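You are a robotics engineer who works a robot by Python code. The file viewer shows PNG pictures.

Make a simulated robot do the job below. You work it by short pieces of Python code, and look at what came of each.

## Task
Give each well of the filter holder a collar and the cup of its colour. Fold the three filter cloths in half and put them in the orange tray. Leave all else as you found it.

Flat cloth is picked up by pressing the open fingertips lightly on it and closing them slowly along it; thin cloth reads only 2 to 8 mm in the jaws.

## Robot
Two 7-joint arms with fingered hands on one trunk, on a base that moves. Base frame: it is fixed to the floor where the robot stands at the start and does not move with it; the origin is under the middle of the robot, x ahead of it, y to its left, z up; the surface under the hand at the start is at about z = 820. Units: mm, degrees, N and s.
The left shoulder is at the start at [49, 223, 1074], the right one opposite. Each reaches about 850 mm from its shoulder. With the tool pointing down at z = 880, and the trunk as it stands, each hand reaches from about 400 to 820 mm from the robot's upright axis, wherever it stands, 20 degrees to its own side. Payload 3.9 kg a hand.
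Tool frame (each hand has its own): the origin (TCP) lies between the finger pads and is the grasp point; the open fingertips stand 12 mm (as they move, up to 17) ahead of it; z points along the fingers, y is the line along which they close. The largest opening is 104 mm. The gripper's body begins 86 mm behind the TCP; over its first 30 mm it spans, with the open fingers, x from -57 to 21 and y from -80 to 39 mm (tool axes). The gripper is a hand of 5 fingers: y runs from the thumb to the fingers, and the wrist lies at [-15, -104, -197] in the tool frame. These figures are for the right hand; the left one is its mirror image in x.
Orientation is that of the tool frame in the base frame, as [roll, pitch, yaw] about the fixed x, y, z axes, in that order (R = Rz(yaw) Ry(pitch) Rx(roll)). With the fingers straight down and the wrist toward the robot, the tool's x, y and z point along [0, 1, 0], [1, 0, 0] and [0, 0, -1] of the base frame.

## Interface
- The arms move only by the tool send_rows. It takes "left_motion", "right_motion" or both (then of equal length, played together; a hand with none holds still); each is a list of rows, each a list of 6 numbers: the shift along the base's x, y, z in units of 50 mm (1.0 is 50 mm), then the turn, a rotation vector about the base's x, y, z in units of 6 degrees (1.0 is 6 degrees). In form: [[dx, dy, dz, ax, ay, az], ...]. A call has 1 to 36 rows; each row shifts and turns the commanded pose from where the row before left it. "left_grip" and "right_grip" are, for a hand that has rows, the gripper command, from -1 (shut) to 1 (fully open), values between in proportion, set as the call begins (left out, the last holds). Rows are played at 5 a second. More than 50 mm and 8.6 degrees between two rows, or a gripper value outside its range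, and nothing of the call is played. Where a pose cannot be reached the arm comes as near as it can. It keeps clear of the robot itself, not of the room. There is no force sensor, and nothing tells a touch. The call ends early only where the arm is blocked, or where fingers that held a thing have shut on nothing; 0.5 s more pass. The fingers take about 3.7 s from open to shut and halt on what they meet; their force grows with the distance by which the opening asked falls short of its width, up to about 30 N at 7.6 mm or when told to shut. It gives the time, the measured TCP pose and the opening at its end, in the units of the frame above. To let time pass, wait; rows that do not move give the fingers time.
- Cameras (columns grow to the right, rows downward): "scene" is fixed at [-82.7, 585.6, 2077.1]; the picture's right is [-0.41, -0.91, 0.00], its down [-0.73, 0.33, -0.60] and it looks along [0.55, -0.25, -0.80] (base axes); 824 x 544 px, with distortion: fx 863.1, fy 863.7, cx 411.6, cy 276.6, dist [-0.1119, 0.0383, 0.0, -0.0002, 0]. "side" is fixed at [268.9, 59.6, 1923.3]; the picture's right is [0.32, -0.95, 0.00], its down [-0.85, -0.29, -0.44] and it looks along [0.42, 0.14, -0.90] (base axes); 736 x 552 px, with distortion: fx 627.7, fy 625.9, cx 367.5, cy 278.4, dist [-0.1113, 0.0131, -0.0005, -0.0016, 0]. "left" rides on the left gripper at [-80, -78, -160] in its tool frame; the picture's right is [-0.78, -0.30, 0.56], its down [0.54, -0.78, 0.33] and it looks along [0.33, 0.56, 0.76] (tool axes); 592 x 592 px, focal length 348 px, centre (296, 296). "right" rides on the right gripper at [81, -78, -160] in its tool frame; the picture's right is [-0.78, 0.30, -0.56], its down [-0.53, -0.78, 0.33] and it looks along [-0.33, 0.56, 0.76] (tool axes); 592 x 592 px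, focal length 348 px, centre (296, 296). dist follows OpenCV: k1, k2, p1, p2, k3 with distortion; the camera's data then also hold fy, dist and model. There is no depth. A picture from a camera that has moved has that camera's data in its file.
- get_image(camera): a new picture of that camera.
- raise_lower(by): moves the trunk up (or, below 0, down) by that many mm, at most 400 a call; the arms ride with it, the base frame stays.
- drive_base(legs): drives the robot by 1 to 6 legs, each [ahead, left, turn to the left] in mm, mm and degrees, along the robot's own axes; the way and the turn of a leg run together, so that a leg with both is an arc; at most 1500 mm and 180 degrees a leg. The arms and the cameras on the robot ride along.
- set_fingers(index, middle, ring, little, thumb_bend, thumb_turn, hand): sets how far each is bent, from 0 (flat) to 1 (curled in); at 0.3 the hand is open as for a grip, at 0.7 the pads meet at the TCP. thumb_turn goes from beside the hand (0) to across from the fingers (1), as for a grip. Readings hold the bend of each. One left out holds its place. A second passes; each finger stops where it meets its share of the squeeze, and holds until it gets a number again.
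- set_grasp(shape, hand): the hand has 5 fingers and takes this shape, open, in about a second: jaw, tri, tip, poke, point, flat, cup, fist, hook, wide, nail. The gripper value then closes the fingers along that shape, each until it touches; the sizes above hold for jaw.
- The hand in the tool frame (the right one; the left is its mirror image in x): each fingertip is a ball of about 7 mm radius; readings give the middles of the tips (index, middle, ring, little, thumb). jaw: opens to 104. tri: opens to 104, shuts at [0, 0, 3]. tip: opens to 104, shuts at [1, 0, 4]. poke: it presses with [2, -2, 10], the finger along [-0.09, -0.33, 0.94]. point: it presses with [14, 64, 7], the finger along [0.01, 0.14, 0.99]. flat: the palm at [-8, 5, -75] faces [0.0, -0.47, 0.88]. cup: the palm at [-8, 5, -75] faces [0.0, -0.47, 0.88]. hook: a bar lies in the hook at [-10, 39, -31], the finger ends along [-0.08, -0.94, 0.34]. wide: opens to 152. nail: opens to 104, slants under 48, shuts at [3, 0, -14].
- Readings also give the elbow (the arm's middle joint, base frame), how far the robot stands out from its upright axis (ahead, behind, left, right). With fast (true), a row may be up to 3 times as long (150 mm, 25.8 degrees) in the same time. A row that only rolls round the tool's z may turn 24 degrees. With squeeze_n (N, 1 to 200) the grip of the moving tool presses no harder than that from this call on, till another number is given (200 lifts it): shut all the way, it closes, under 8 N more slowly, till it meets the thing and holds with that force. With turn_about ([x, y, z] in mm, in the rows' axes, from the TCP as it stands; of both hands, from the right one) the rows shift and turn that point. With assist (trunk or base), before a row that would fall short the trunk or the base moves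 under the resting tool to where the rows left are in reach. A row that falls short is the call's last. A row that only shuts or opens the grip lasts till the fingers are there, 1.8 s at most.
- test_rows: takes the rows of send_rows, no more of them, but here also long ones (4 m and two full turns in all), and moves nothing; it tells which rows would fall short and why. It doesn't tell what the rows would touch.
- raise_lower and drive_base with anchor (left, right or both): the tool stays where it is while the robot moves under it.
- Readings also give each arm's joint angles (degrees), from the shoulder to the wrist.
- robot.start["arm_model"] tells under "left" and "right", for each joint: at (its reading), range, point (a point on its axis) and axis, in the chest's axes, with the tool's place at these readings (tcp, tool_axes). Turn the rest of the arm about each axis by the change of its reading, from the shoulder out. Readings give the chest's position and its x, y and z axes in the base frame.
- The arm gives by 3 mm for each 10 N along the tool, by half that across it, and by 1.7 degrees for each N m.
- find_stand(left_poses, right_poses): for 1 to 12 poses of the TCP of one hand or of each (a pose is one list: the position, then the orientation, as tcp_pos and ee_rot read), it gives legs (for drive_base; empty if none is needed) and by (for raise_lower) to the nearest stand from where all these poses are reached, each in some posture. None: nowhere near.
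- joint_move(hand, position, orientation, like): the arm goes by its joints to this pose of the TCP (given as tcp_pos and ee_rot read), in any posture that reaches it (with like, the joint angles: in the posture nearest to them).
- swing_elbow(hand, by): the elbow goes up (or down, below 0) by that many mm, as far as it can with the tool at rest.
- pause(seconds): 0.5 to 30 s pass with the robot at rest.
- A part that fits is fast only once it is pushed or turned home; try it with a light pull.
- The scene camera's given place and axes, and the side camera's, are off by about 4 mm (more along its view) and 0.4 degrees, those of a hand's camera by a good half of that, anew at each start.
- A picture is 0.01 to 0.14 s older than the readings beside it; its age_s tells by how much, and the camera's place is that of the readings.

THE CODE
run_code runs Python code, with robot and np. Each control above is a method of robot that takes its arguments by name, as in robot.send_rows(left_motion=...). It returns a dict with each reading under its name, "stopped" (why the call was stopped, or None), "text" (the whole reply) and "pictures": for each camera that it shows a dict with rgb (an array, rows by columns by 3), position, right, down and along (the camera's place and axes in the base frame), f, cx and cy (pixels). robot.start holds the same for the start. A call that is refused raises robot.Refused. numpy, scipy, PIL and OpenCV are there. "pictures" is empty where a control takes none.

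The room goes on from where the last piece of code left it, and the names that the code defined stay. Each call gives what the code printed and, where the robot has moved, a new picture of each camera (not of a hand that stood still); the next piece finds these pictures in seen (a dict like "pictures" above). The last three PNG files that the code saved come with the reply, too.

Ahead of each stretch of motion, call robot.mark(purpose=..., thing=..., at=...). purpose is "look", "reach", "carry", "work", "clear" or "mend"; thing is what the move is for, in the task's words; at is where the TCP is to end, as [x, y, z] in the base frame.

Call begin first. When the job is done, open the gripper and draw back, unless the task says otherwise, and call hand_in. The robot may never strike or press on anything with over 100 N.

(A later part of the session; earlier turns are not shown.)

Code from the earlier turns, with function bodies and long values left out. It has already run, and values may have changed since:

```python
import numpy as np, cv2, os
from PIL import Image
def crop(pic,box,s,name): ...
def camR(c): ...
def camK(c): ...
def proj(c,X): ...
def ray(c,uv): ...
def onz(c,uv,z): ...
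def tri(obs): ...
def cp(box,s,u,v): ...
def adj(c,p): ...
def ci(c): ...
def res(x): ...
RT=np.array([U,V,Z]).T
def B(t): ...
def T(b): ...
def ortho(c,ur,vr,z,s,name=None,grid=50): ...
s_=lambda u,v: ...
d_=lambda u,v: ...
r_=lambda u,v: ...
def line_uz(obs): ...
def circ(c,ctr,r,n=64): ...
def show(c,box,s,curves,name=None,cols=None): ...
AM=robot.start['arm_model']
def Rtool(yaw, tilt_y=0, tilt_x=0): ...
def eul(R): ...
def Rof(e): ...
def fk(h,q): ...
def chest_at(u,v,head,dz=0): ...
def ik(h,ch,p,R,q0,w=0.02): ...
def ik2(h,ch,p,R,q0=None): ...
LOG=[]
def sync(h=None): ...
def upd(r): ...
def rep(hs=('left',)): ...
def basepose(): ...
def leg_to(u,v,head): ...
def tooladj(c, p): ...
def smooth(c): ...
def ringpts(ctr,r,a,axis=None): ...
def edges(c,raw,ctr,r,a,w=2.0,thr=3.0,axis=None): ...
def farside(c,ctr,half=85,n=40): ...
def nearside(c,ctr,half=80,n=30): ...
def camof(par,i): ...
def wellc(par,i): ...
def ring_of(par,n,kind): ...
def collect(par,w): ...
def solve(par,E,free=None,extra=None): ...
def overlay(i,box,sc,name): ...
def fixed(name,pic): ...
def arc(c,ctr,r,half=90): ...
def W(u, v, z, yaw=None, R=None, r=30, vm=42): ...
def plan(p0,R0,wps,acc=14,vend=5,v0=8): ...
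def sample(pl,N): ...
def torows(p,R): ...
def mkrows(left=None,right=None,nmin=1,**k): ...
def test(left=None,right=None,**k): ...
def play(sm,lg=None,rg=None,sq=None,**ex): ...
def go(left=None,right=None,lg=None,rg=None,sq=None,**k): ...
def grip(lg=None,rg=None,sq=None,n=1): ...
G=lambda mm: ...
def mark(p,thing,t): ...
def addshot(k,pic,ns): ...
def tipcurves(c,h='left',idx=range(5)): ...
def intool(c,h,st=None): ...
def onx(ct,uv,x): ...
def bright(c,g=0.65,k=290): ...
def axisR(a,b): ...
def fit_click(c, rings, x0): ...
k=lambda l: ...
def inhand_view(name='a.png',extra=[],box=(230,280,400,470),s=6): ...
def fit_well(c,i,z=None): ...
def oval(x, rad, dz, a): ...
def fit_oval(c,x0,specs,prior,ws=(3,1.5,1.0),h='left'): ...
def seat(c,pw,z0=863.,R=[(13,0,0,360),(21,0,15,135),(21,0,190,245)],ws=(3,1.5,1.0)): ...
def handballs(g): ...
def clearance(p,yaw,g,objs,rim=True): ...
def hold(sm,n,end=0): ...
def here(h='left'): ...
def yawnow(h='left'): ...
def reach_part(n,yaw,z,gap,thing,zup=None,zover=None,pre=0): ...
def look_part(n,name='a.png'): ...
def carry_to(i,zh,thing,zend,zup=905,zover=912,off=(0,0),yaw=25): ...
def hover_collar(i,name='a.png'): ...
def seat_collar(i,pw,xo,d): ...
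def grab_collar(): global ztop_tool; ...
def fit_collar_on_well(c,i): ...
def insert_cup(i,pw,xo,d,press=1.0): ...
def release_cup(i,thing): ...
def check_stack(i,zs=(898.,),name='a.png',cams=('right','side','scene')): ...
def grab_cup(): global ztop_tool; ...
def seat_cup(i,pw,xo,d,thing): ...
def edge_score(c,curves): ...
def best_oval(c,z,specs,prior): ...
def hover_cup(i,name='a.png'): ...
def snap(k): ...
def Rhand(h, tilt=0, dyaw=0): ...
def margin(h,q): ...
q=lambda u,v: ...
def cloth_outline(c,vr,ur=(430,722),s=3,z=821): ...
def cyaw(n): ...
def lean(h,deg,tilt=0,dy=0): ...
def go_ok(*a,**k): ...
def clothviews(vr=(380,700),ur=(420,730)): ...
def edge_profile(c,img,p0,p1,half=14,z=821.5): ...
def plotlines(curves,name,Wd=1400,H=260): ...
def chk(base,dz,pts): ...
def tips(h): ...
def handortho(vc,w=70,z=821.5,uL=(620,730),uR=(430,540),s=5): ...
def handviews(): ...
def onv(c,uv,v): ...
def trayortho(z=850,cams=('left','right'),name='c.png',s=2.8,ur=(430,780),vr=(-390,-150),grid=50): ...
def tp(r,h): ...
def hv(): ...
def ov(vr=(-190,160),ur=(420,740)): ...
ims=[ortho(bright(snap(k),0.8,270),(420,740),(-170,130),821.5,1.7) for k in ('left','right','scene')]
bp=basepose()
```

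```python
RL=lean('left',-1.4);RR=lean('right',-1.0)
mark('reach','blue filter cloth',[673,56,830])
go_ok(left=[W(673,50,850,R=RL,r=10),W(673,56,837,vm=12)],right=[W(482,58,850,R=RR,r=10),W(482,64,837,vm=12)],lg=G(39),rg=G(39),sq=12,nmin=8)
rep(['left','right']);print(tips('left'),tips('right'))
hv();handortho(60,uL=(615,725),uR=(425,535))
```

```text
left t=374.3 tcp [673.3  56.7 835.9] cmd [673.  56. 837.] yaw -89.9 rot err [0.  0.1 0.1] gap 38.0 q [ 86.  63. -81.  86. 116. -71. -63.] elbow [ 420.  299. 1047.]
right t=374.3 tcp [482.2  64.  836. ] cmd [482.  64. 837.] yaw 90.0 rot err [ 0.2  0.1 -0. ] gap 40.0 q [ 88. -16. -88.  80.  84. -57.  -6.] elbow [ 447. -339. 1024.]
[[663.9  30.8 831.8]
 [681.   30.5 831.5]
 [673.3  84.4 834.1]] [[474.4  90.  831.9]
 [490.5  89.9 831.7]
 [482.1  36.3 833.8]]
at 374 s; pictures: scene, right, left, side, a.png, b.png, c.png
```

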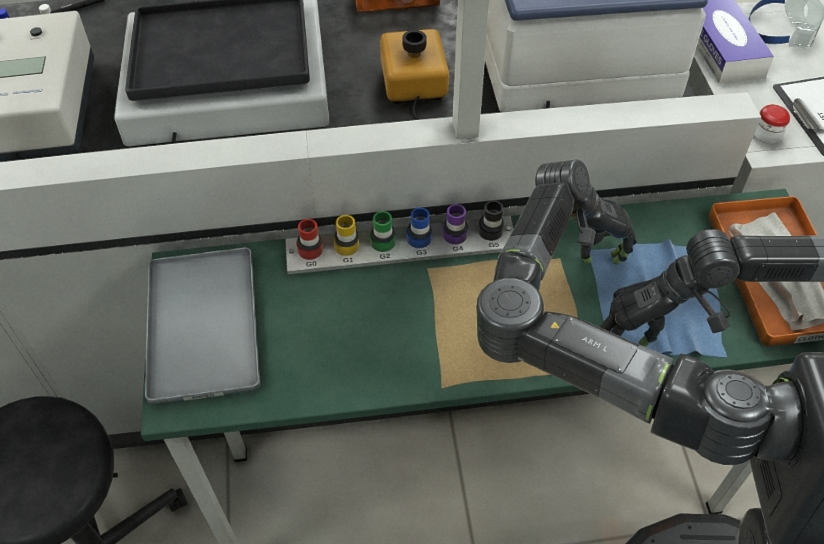

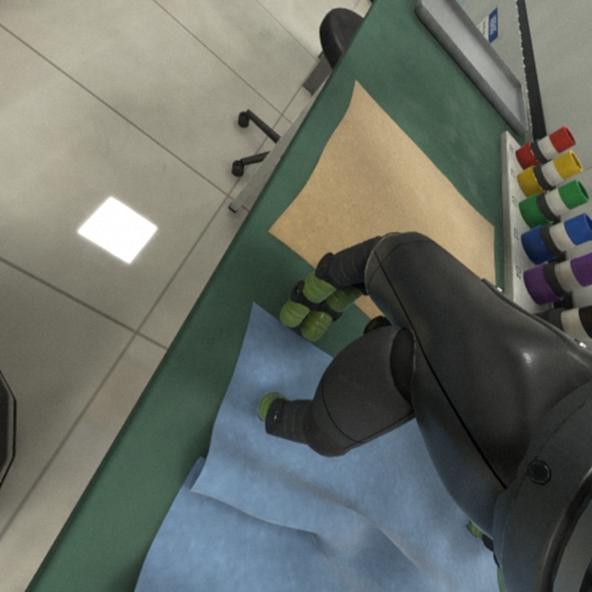

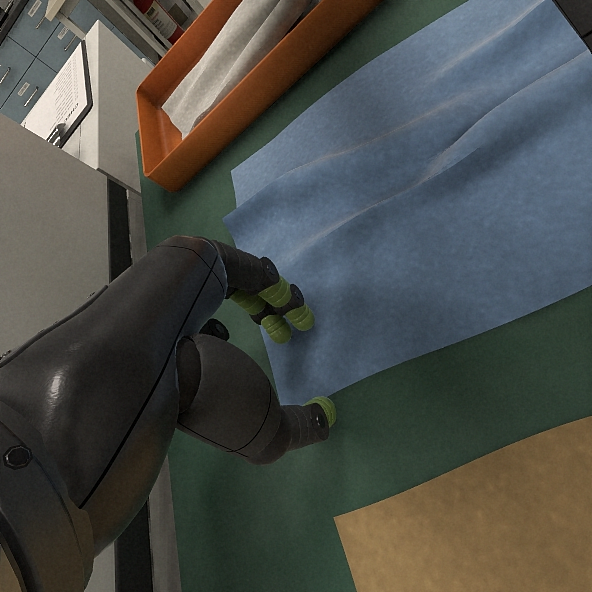

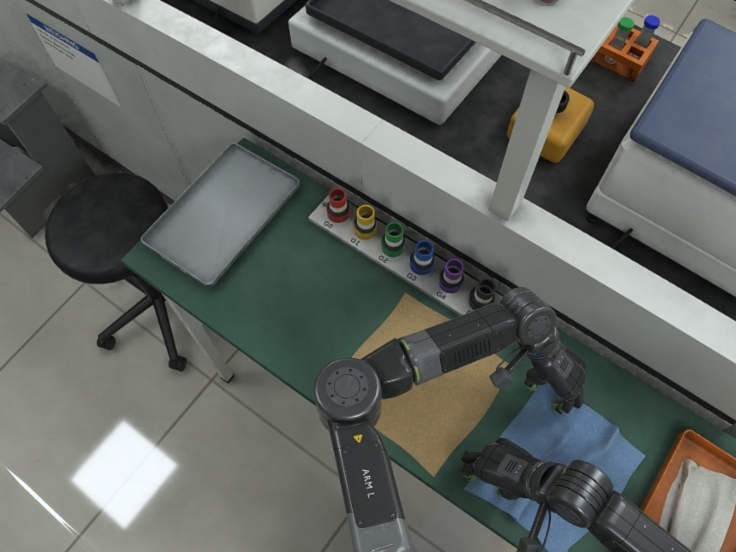

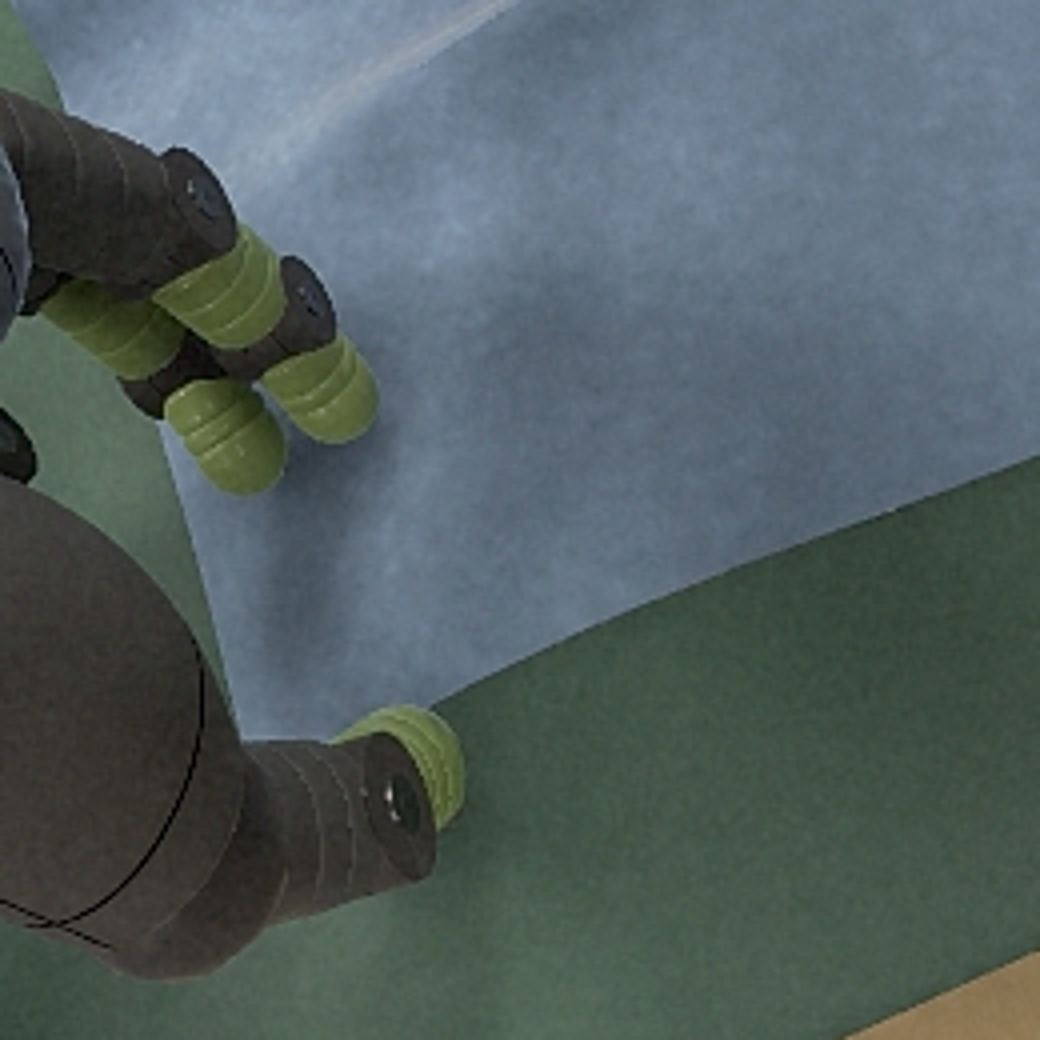

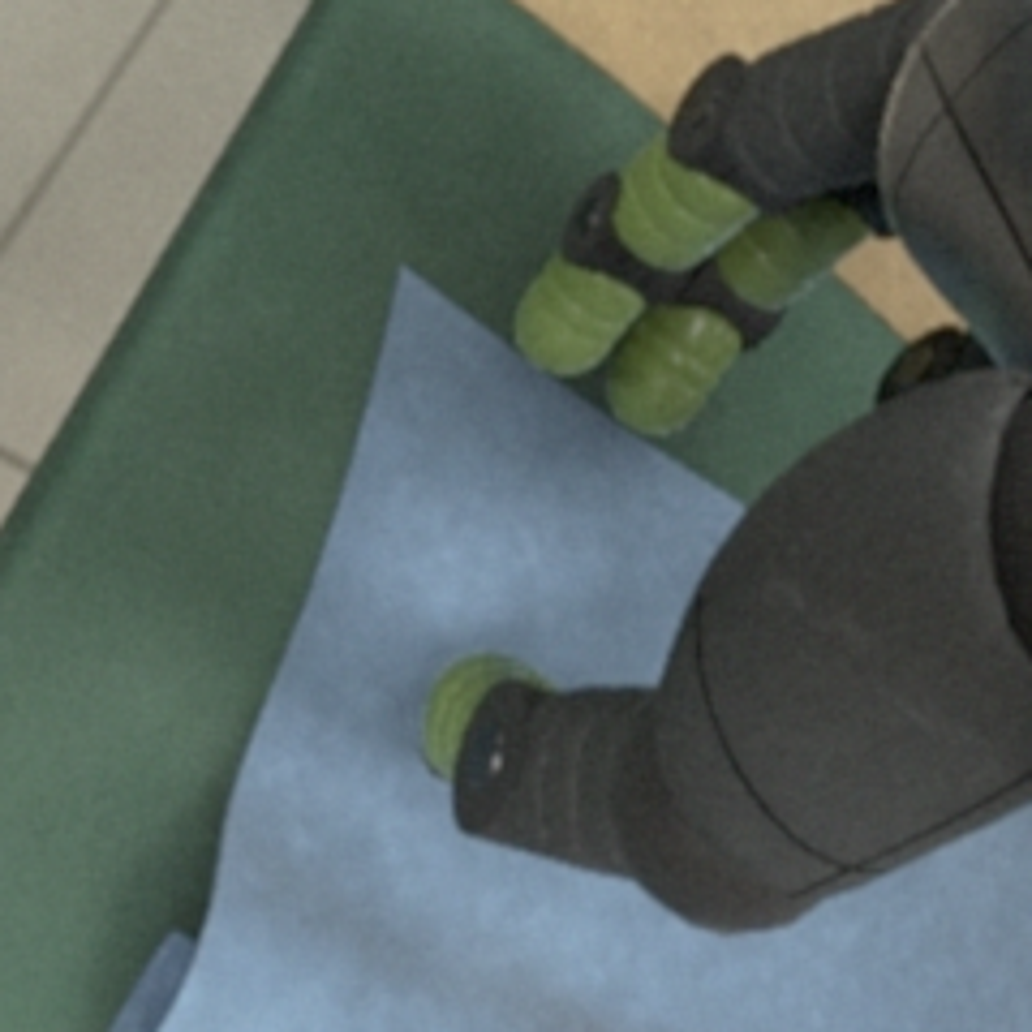

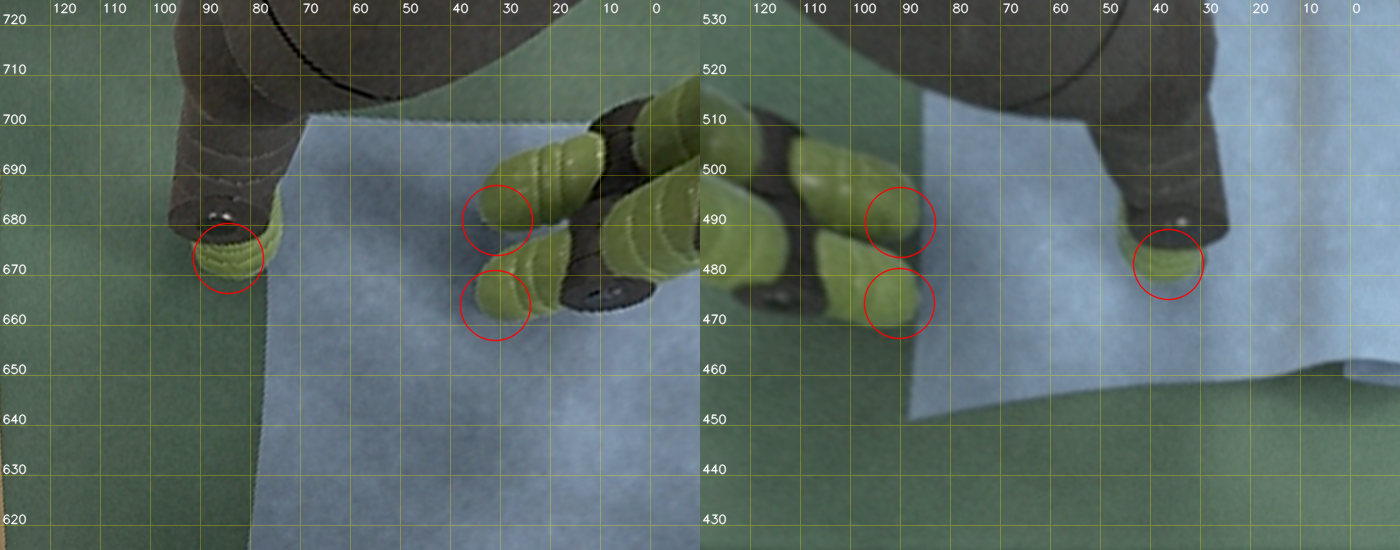

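```python
go_ok(left=[W(673,52.5,829.7,vm=5)],right=[W(482,67.5,830.0,vm=5)],nmin=3)
rep(['left','right']);print(tips('left'),tips('right'))
def film(n=5):
    A=[];Bs=[]
    for i in range(n):
        A.append(bright(snap('left'),0.8,270)['rgb'][290:450,240:400]);Bs.append(bright(snap('right'),0.8,270)['rgb'][290:450,210:370])
    im=np.vstack([np.hstack(A),np.hstack(Bs)]);Image.fromarray(im).resize((im.shape[1]*2,im.shape[0]*2),Image.BICUBIC).save('c.png')
go_ok(left=[W(673,52.0,829.7)],right=[W(482,67.0,830.0)],lg=-1,rg=-1,sq=10,nmin=1)
print(tips('left'),tips('right'))
film(5)
upd(robot.pause(seconds=0.5))
rep(['left','right']);print(tips('left'),tips('right'))
hv()
```

```text
left t=375.4 tcp [672.8  52.5 832.1] cmd [673.   52.5 829.7] yaw -89.9 rot err [-0.2  0.1  0.1] gap 38.8 q [ 86.  63. -81.  85. 116. -70. -63.] elbow [ 422.  297. 1045.]
right t=375.4 tcp [482.4  67.1 832.1] cmd [482.   67.5 830. ] yaw 89.9 rot err [ 0.4 -0.  -0.1] gap 38.9 q [ 88. -16. -89.  79.  84. -56.  -7.] elbow [ 447. -336. 1025.]
[[663.7  28.7 828.2]
 [681.2  26.7 828.3]
 [672.8  80.2 830.2]] [[474.3  91.9 828.8]
 [491.7  93.4 827.7]
 [482.2  38.  828.8]]
[[665.5  35.8 827.9]
 [682.2  49.7 828.3]
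 [670.6  47.2 830.4]] [[475.8  61.3 829.5]
 [491.6  61.2 829.4]
 [483.3  45.2 828.3]]
left t=379.0 tcp [673.7  50.7 831.6] cmd [673.   52.  829.7] yaw -89.8 rot err [-0.2  0.1  0.2] gap 0.0 q [ 86.  63. -81.  85. 116. -70. -63.] elbow [ 422.  298. 1044.]
right t=379.0 tcp [482.7  65.  831.7] cmd [482.  67. 830.] yaw 89.8 rot err [-0.1  0.1 -0.2] gap 1.1 q [ 88. -16. -89.  79.  84. -56.  -7.] elbow [ 447. -336. 1026.]
[[665.7  36.5 828.2]
 [681.8  51.2 828.7]
 [671.1  46.3 829.9]] [[475.8  61.4 829.5]
 [491.6  61.4 829.5]
 [483.2  45.4 828.4]]
at 380 s; pictures: scene, right, left, side, c.png, a.png, b.png
```

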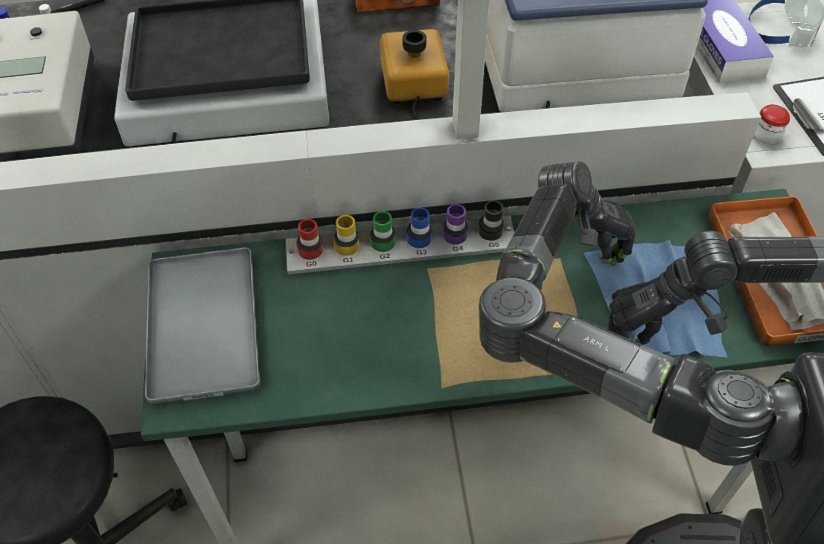

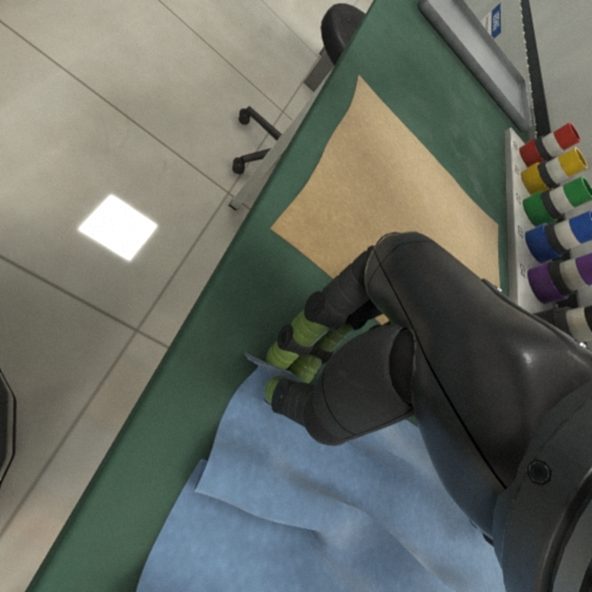

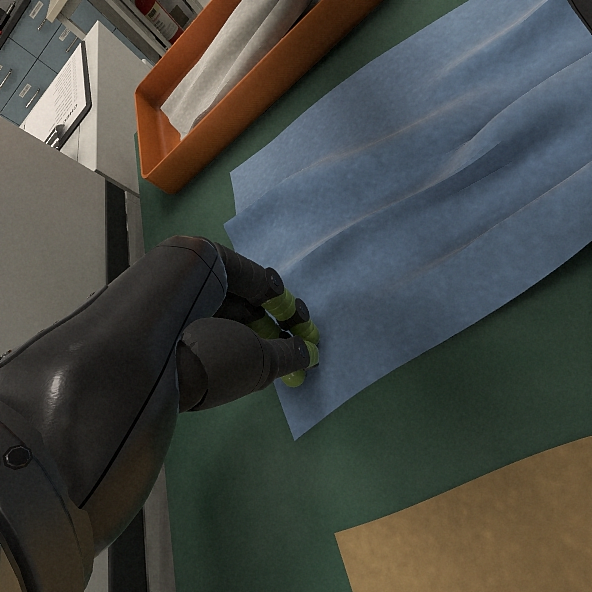

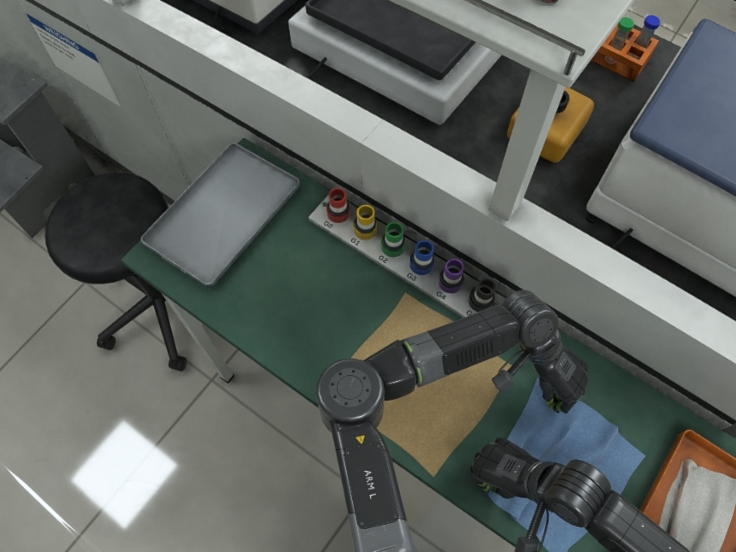

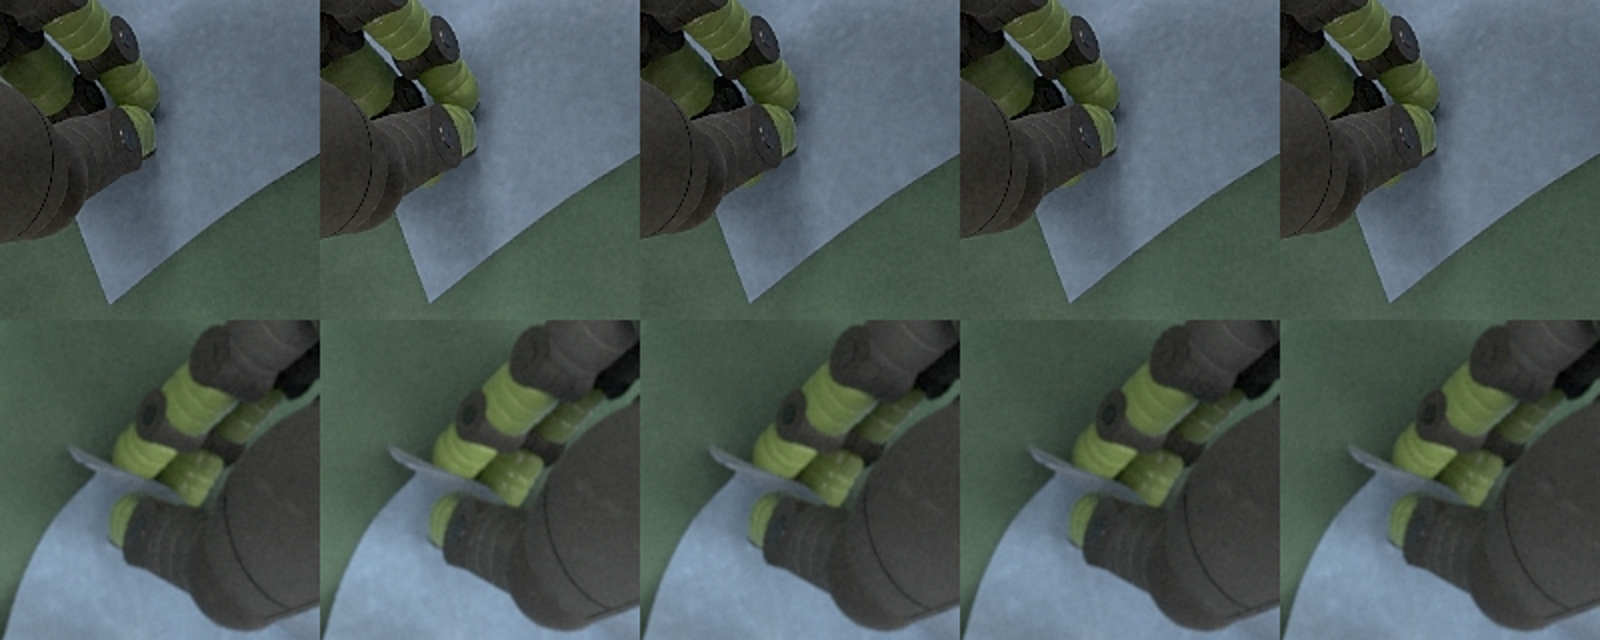

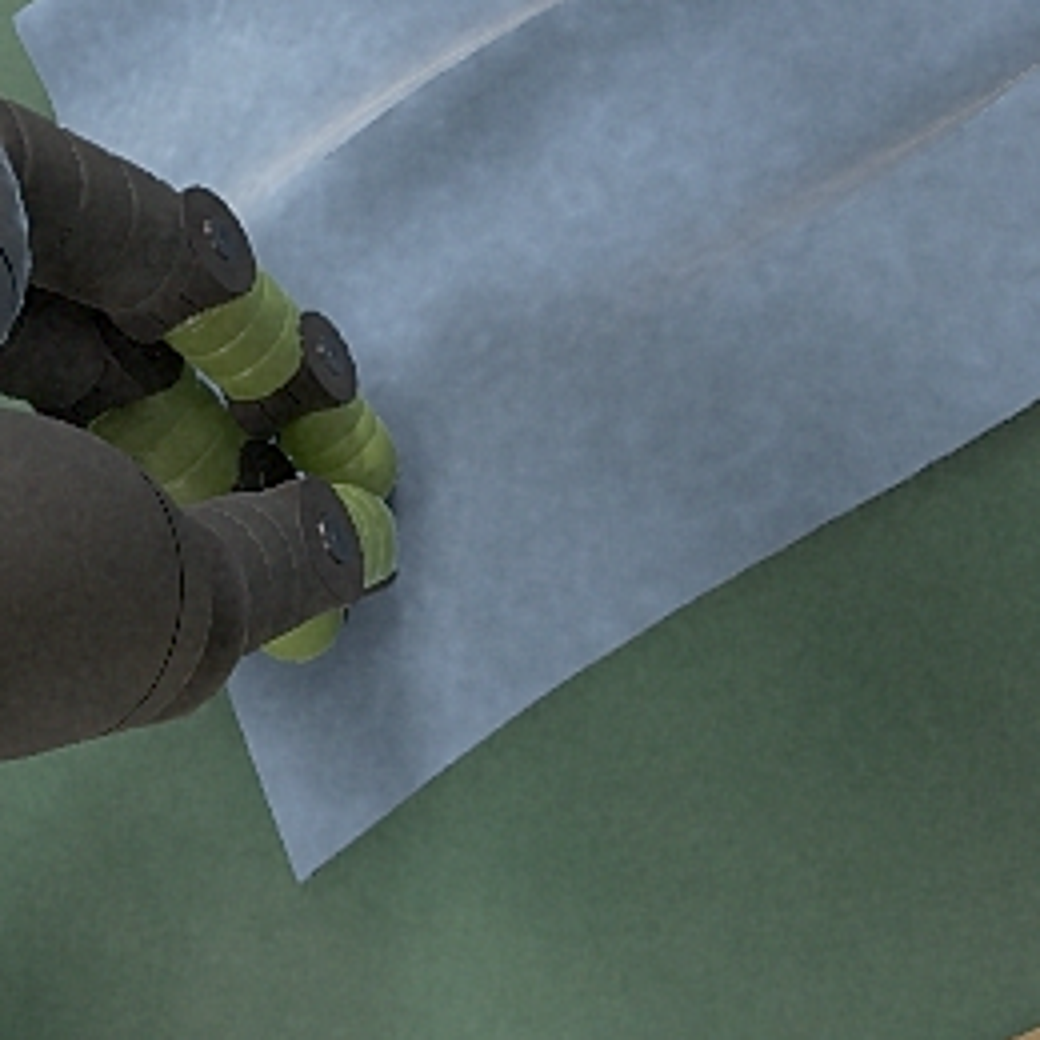

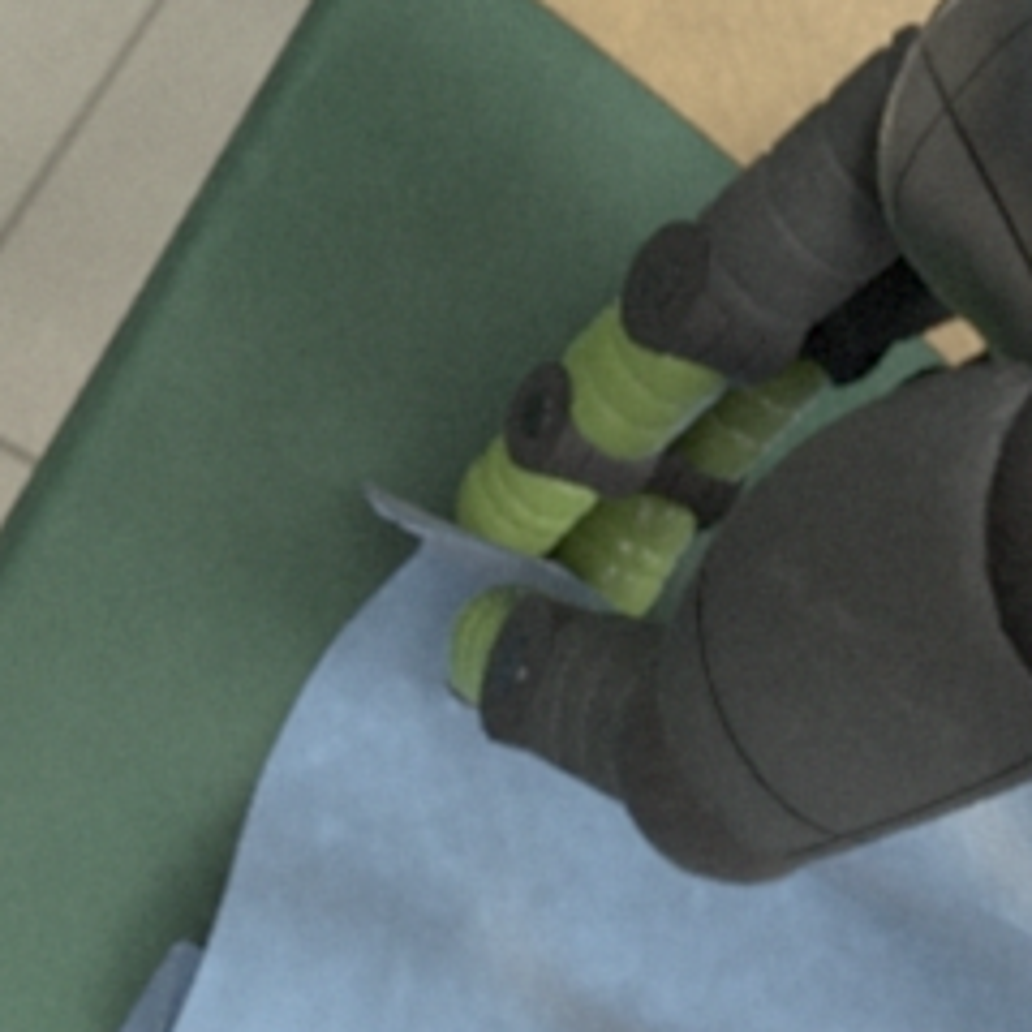

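```python
RL=lean('left',0.1)
mark('mend','blue filter cloth',[673,66,830])
go_ok(left=[W(673,52,839,vm=8)],nmin=2)
go_ok(left=[W(672,65,837,R=RL,vm=8)],lg=G(40),sq=10,nmin=6)
rep(['left','right']);print(tips('left'),tips('right'))
hv();handortho(60,uL=(615,725),uR=(425,535))
```

```text
left t=382.2 tcp [671.9  65.1 836.7] cmd [672.  65. 837.] yaw -89.9 rot err [0.4 0.1 0.1] gap 41.5 q [ 85.  64. -79.  85. 118. -71. -65.] elbow [ 415.  304. 1045.]
right t=382.2 tcp [482.7  65.2 831.7] cmd [482.  67. 830.] yaw 89.9 rot err [-0.1  0.1 -0.1] gap 1.0 q [ 88. -16. -89.  79.  84. -56.  -7.] elbow [ 447. -336. 1026.]
[[663.6  38.  832.7]
 [681.2  38.5 832.7]
 [672.   93.5 834.4]] [[475.8  61.7 829.5]
 [491.6  61.6 829.5]
 [483.3  45.6 828.4]]
at 382 s; pictures: scene, left, side, a.png, b.png, c.png
```

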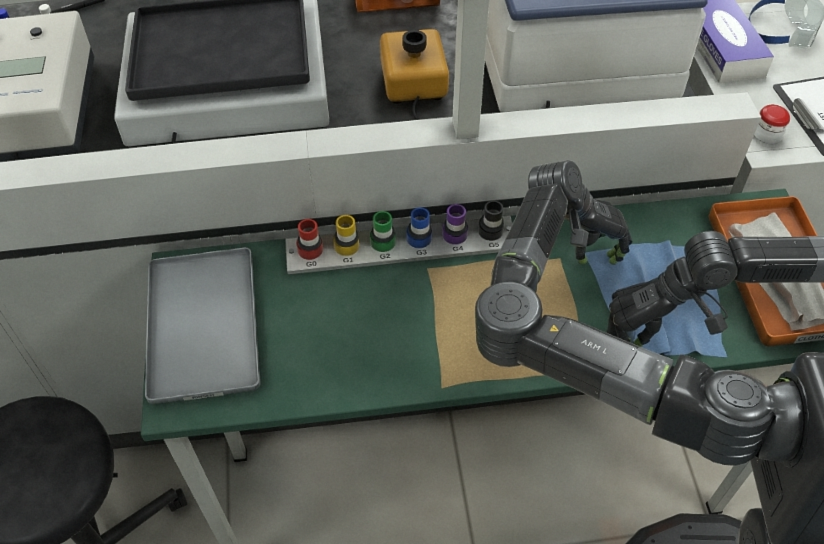

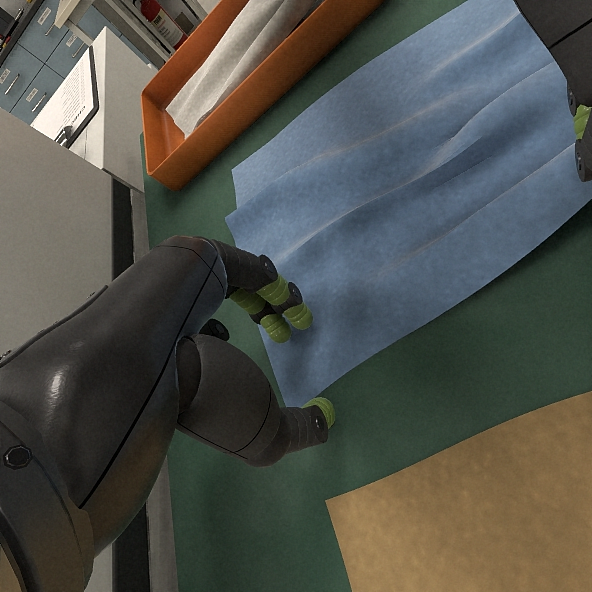

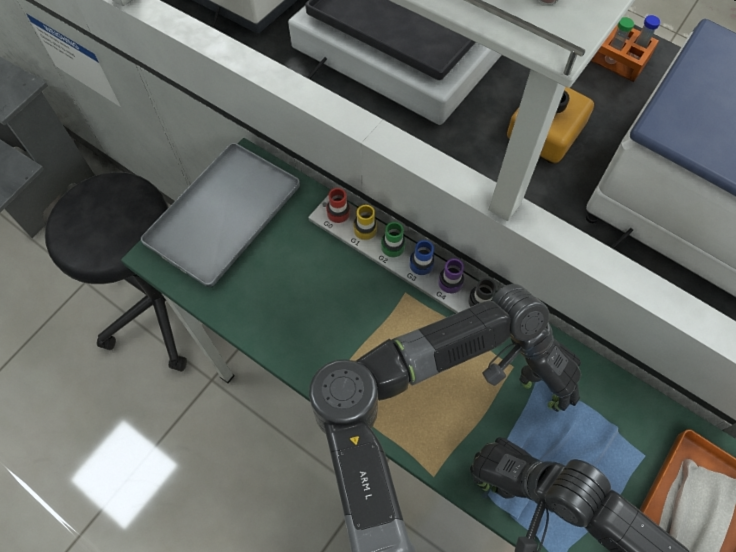

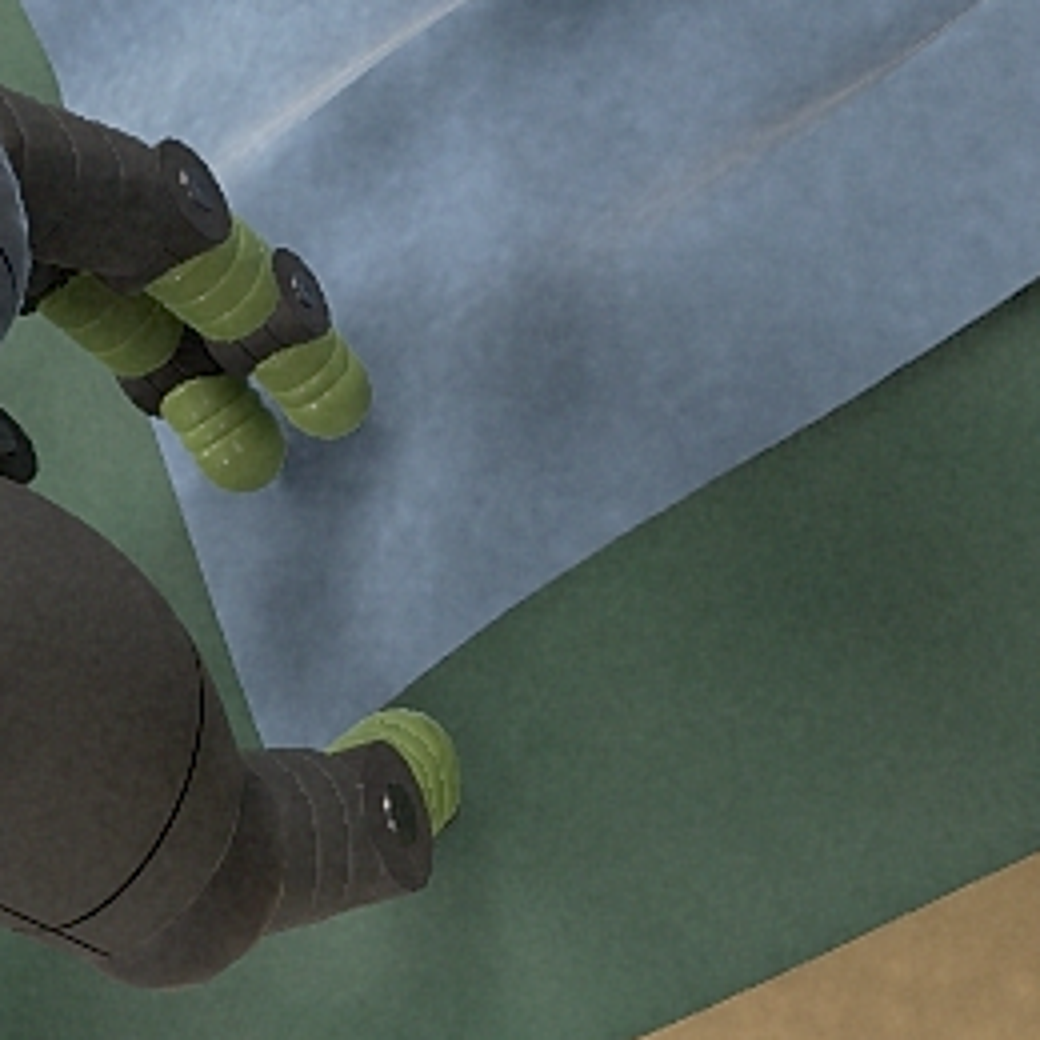

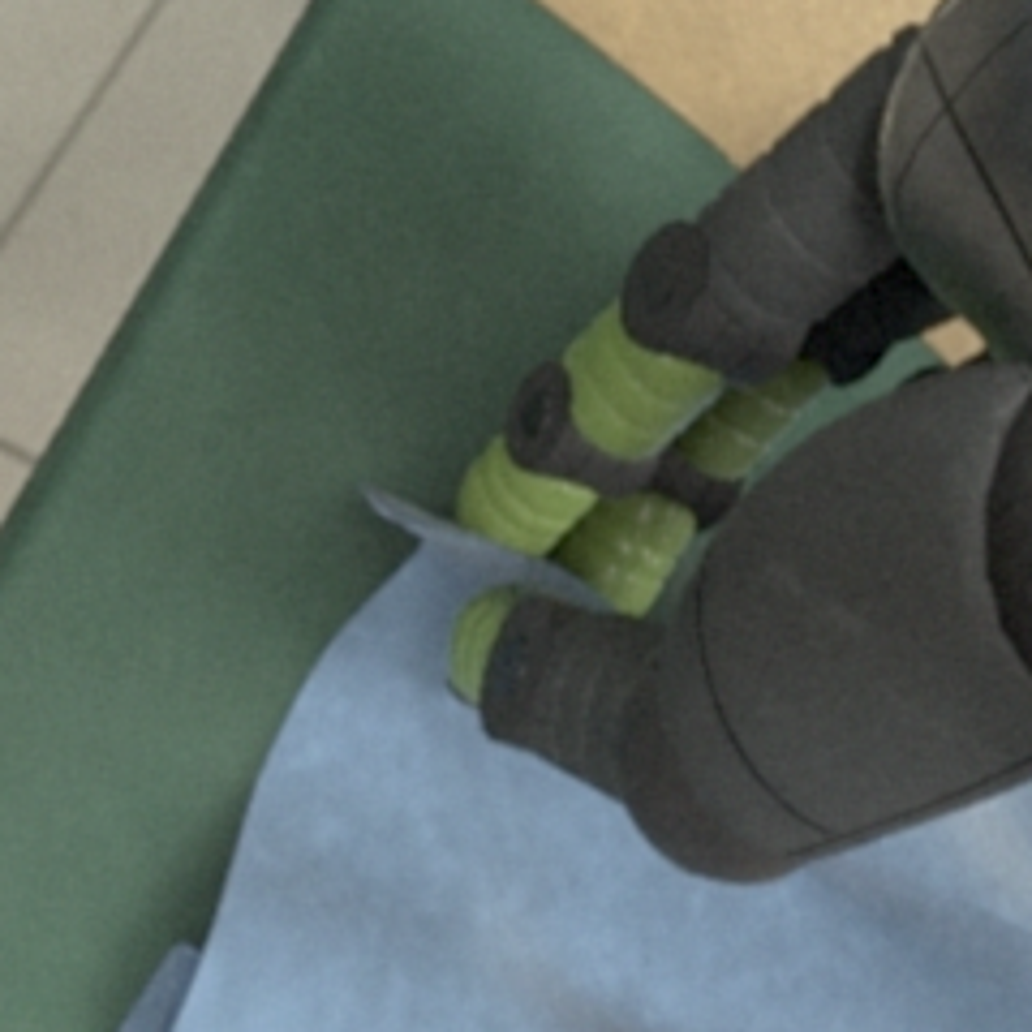

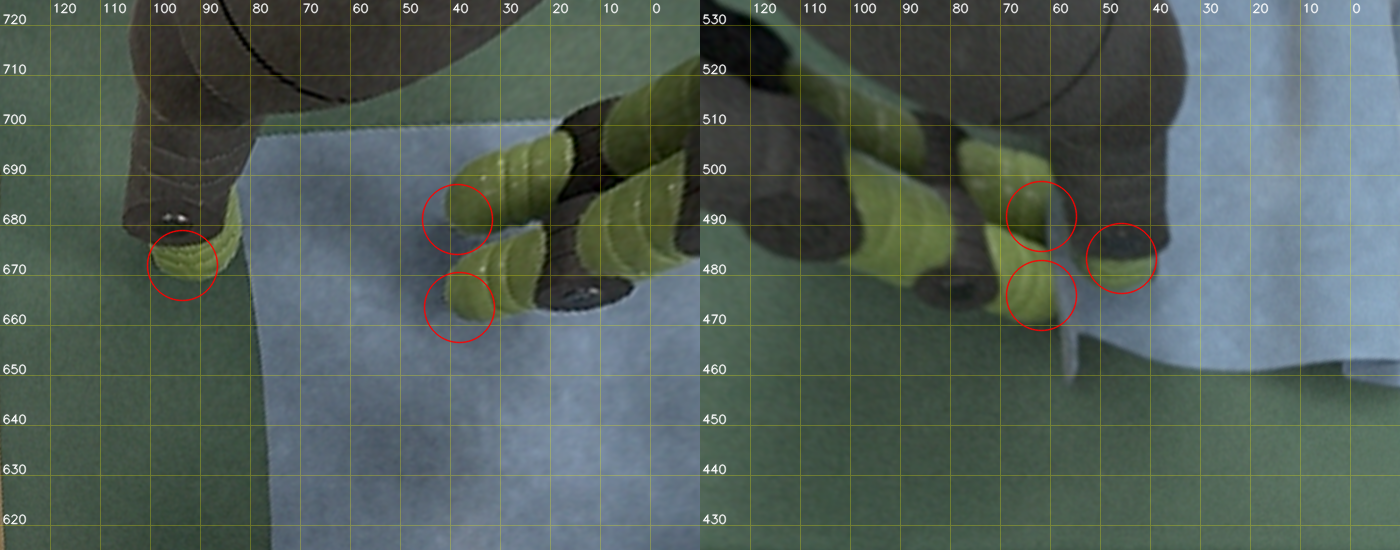

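```python
RL=lean('left',0.3)
go_ok(left=[W(672,56,835,R=RL,r=3,vm=6),W(672,56,829.5,vm=5)],nmin=4)
rep(['left']);print(tips('left'))
go_ok(left=[W(672,55.5,829.5)],lg=-1,sq=10,nmin=1)
upd(robot.pause(seconds=0.5))
rep(['left','right']);print(tips('left'),tips('right'))
hv()
```

```text
left t=383.2 tcp [671.9  56.  831.6] cmd [672.   56.  829.5] yaw -89.9 rot err [-0.1 -0.2  0.1] gap 41.6 q [ 84.  64. -79.  85. 117. -70. -65.] elbow [ 417.  302. 1042.]
[[663.5  28.9 827.8]
 [681.1  29.4 828. ]
 [671.9  84.4 829.1]]
left t=386.5 tcp [672.6  55.1 832.6] cmd [672.   55.5 829.5] yaw -89.9 rot err [-0.1 -0.3  0.1] gap 5.3 q [ 84.  64. -79.  85. 117. -70. -65.] elbow [ 417.  301. 1042.]
right t=386.5 tcp [482.8  65.1 831.7] cmd [482.  67. 830.] yaw 89.9 rot err [ 0.   0.1 -0.1] gap 0.9 q [ 88. -16. -89.  79.  84. -56.  -7.] elbow [ 447. -336. 1026.]
[[664.8  39.2 829.8]
 [679.8  52.4 827. ]
 [669.1  61.7 830.5]] [[475.9  61.6 829.5]
 [491.7  61.5 829.4]
 [482.7  46.3 828.7]]
at 387 s; pictures: scene, left, side, a.png, b.png
```

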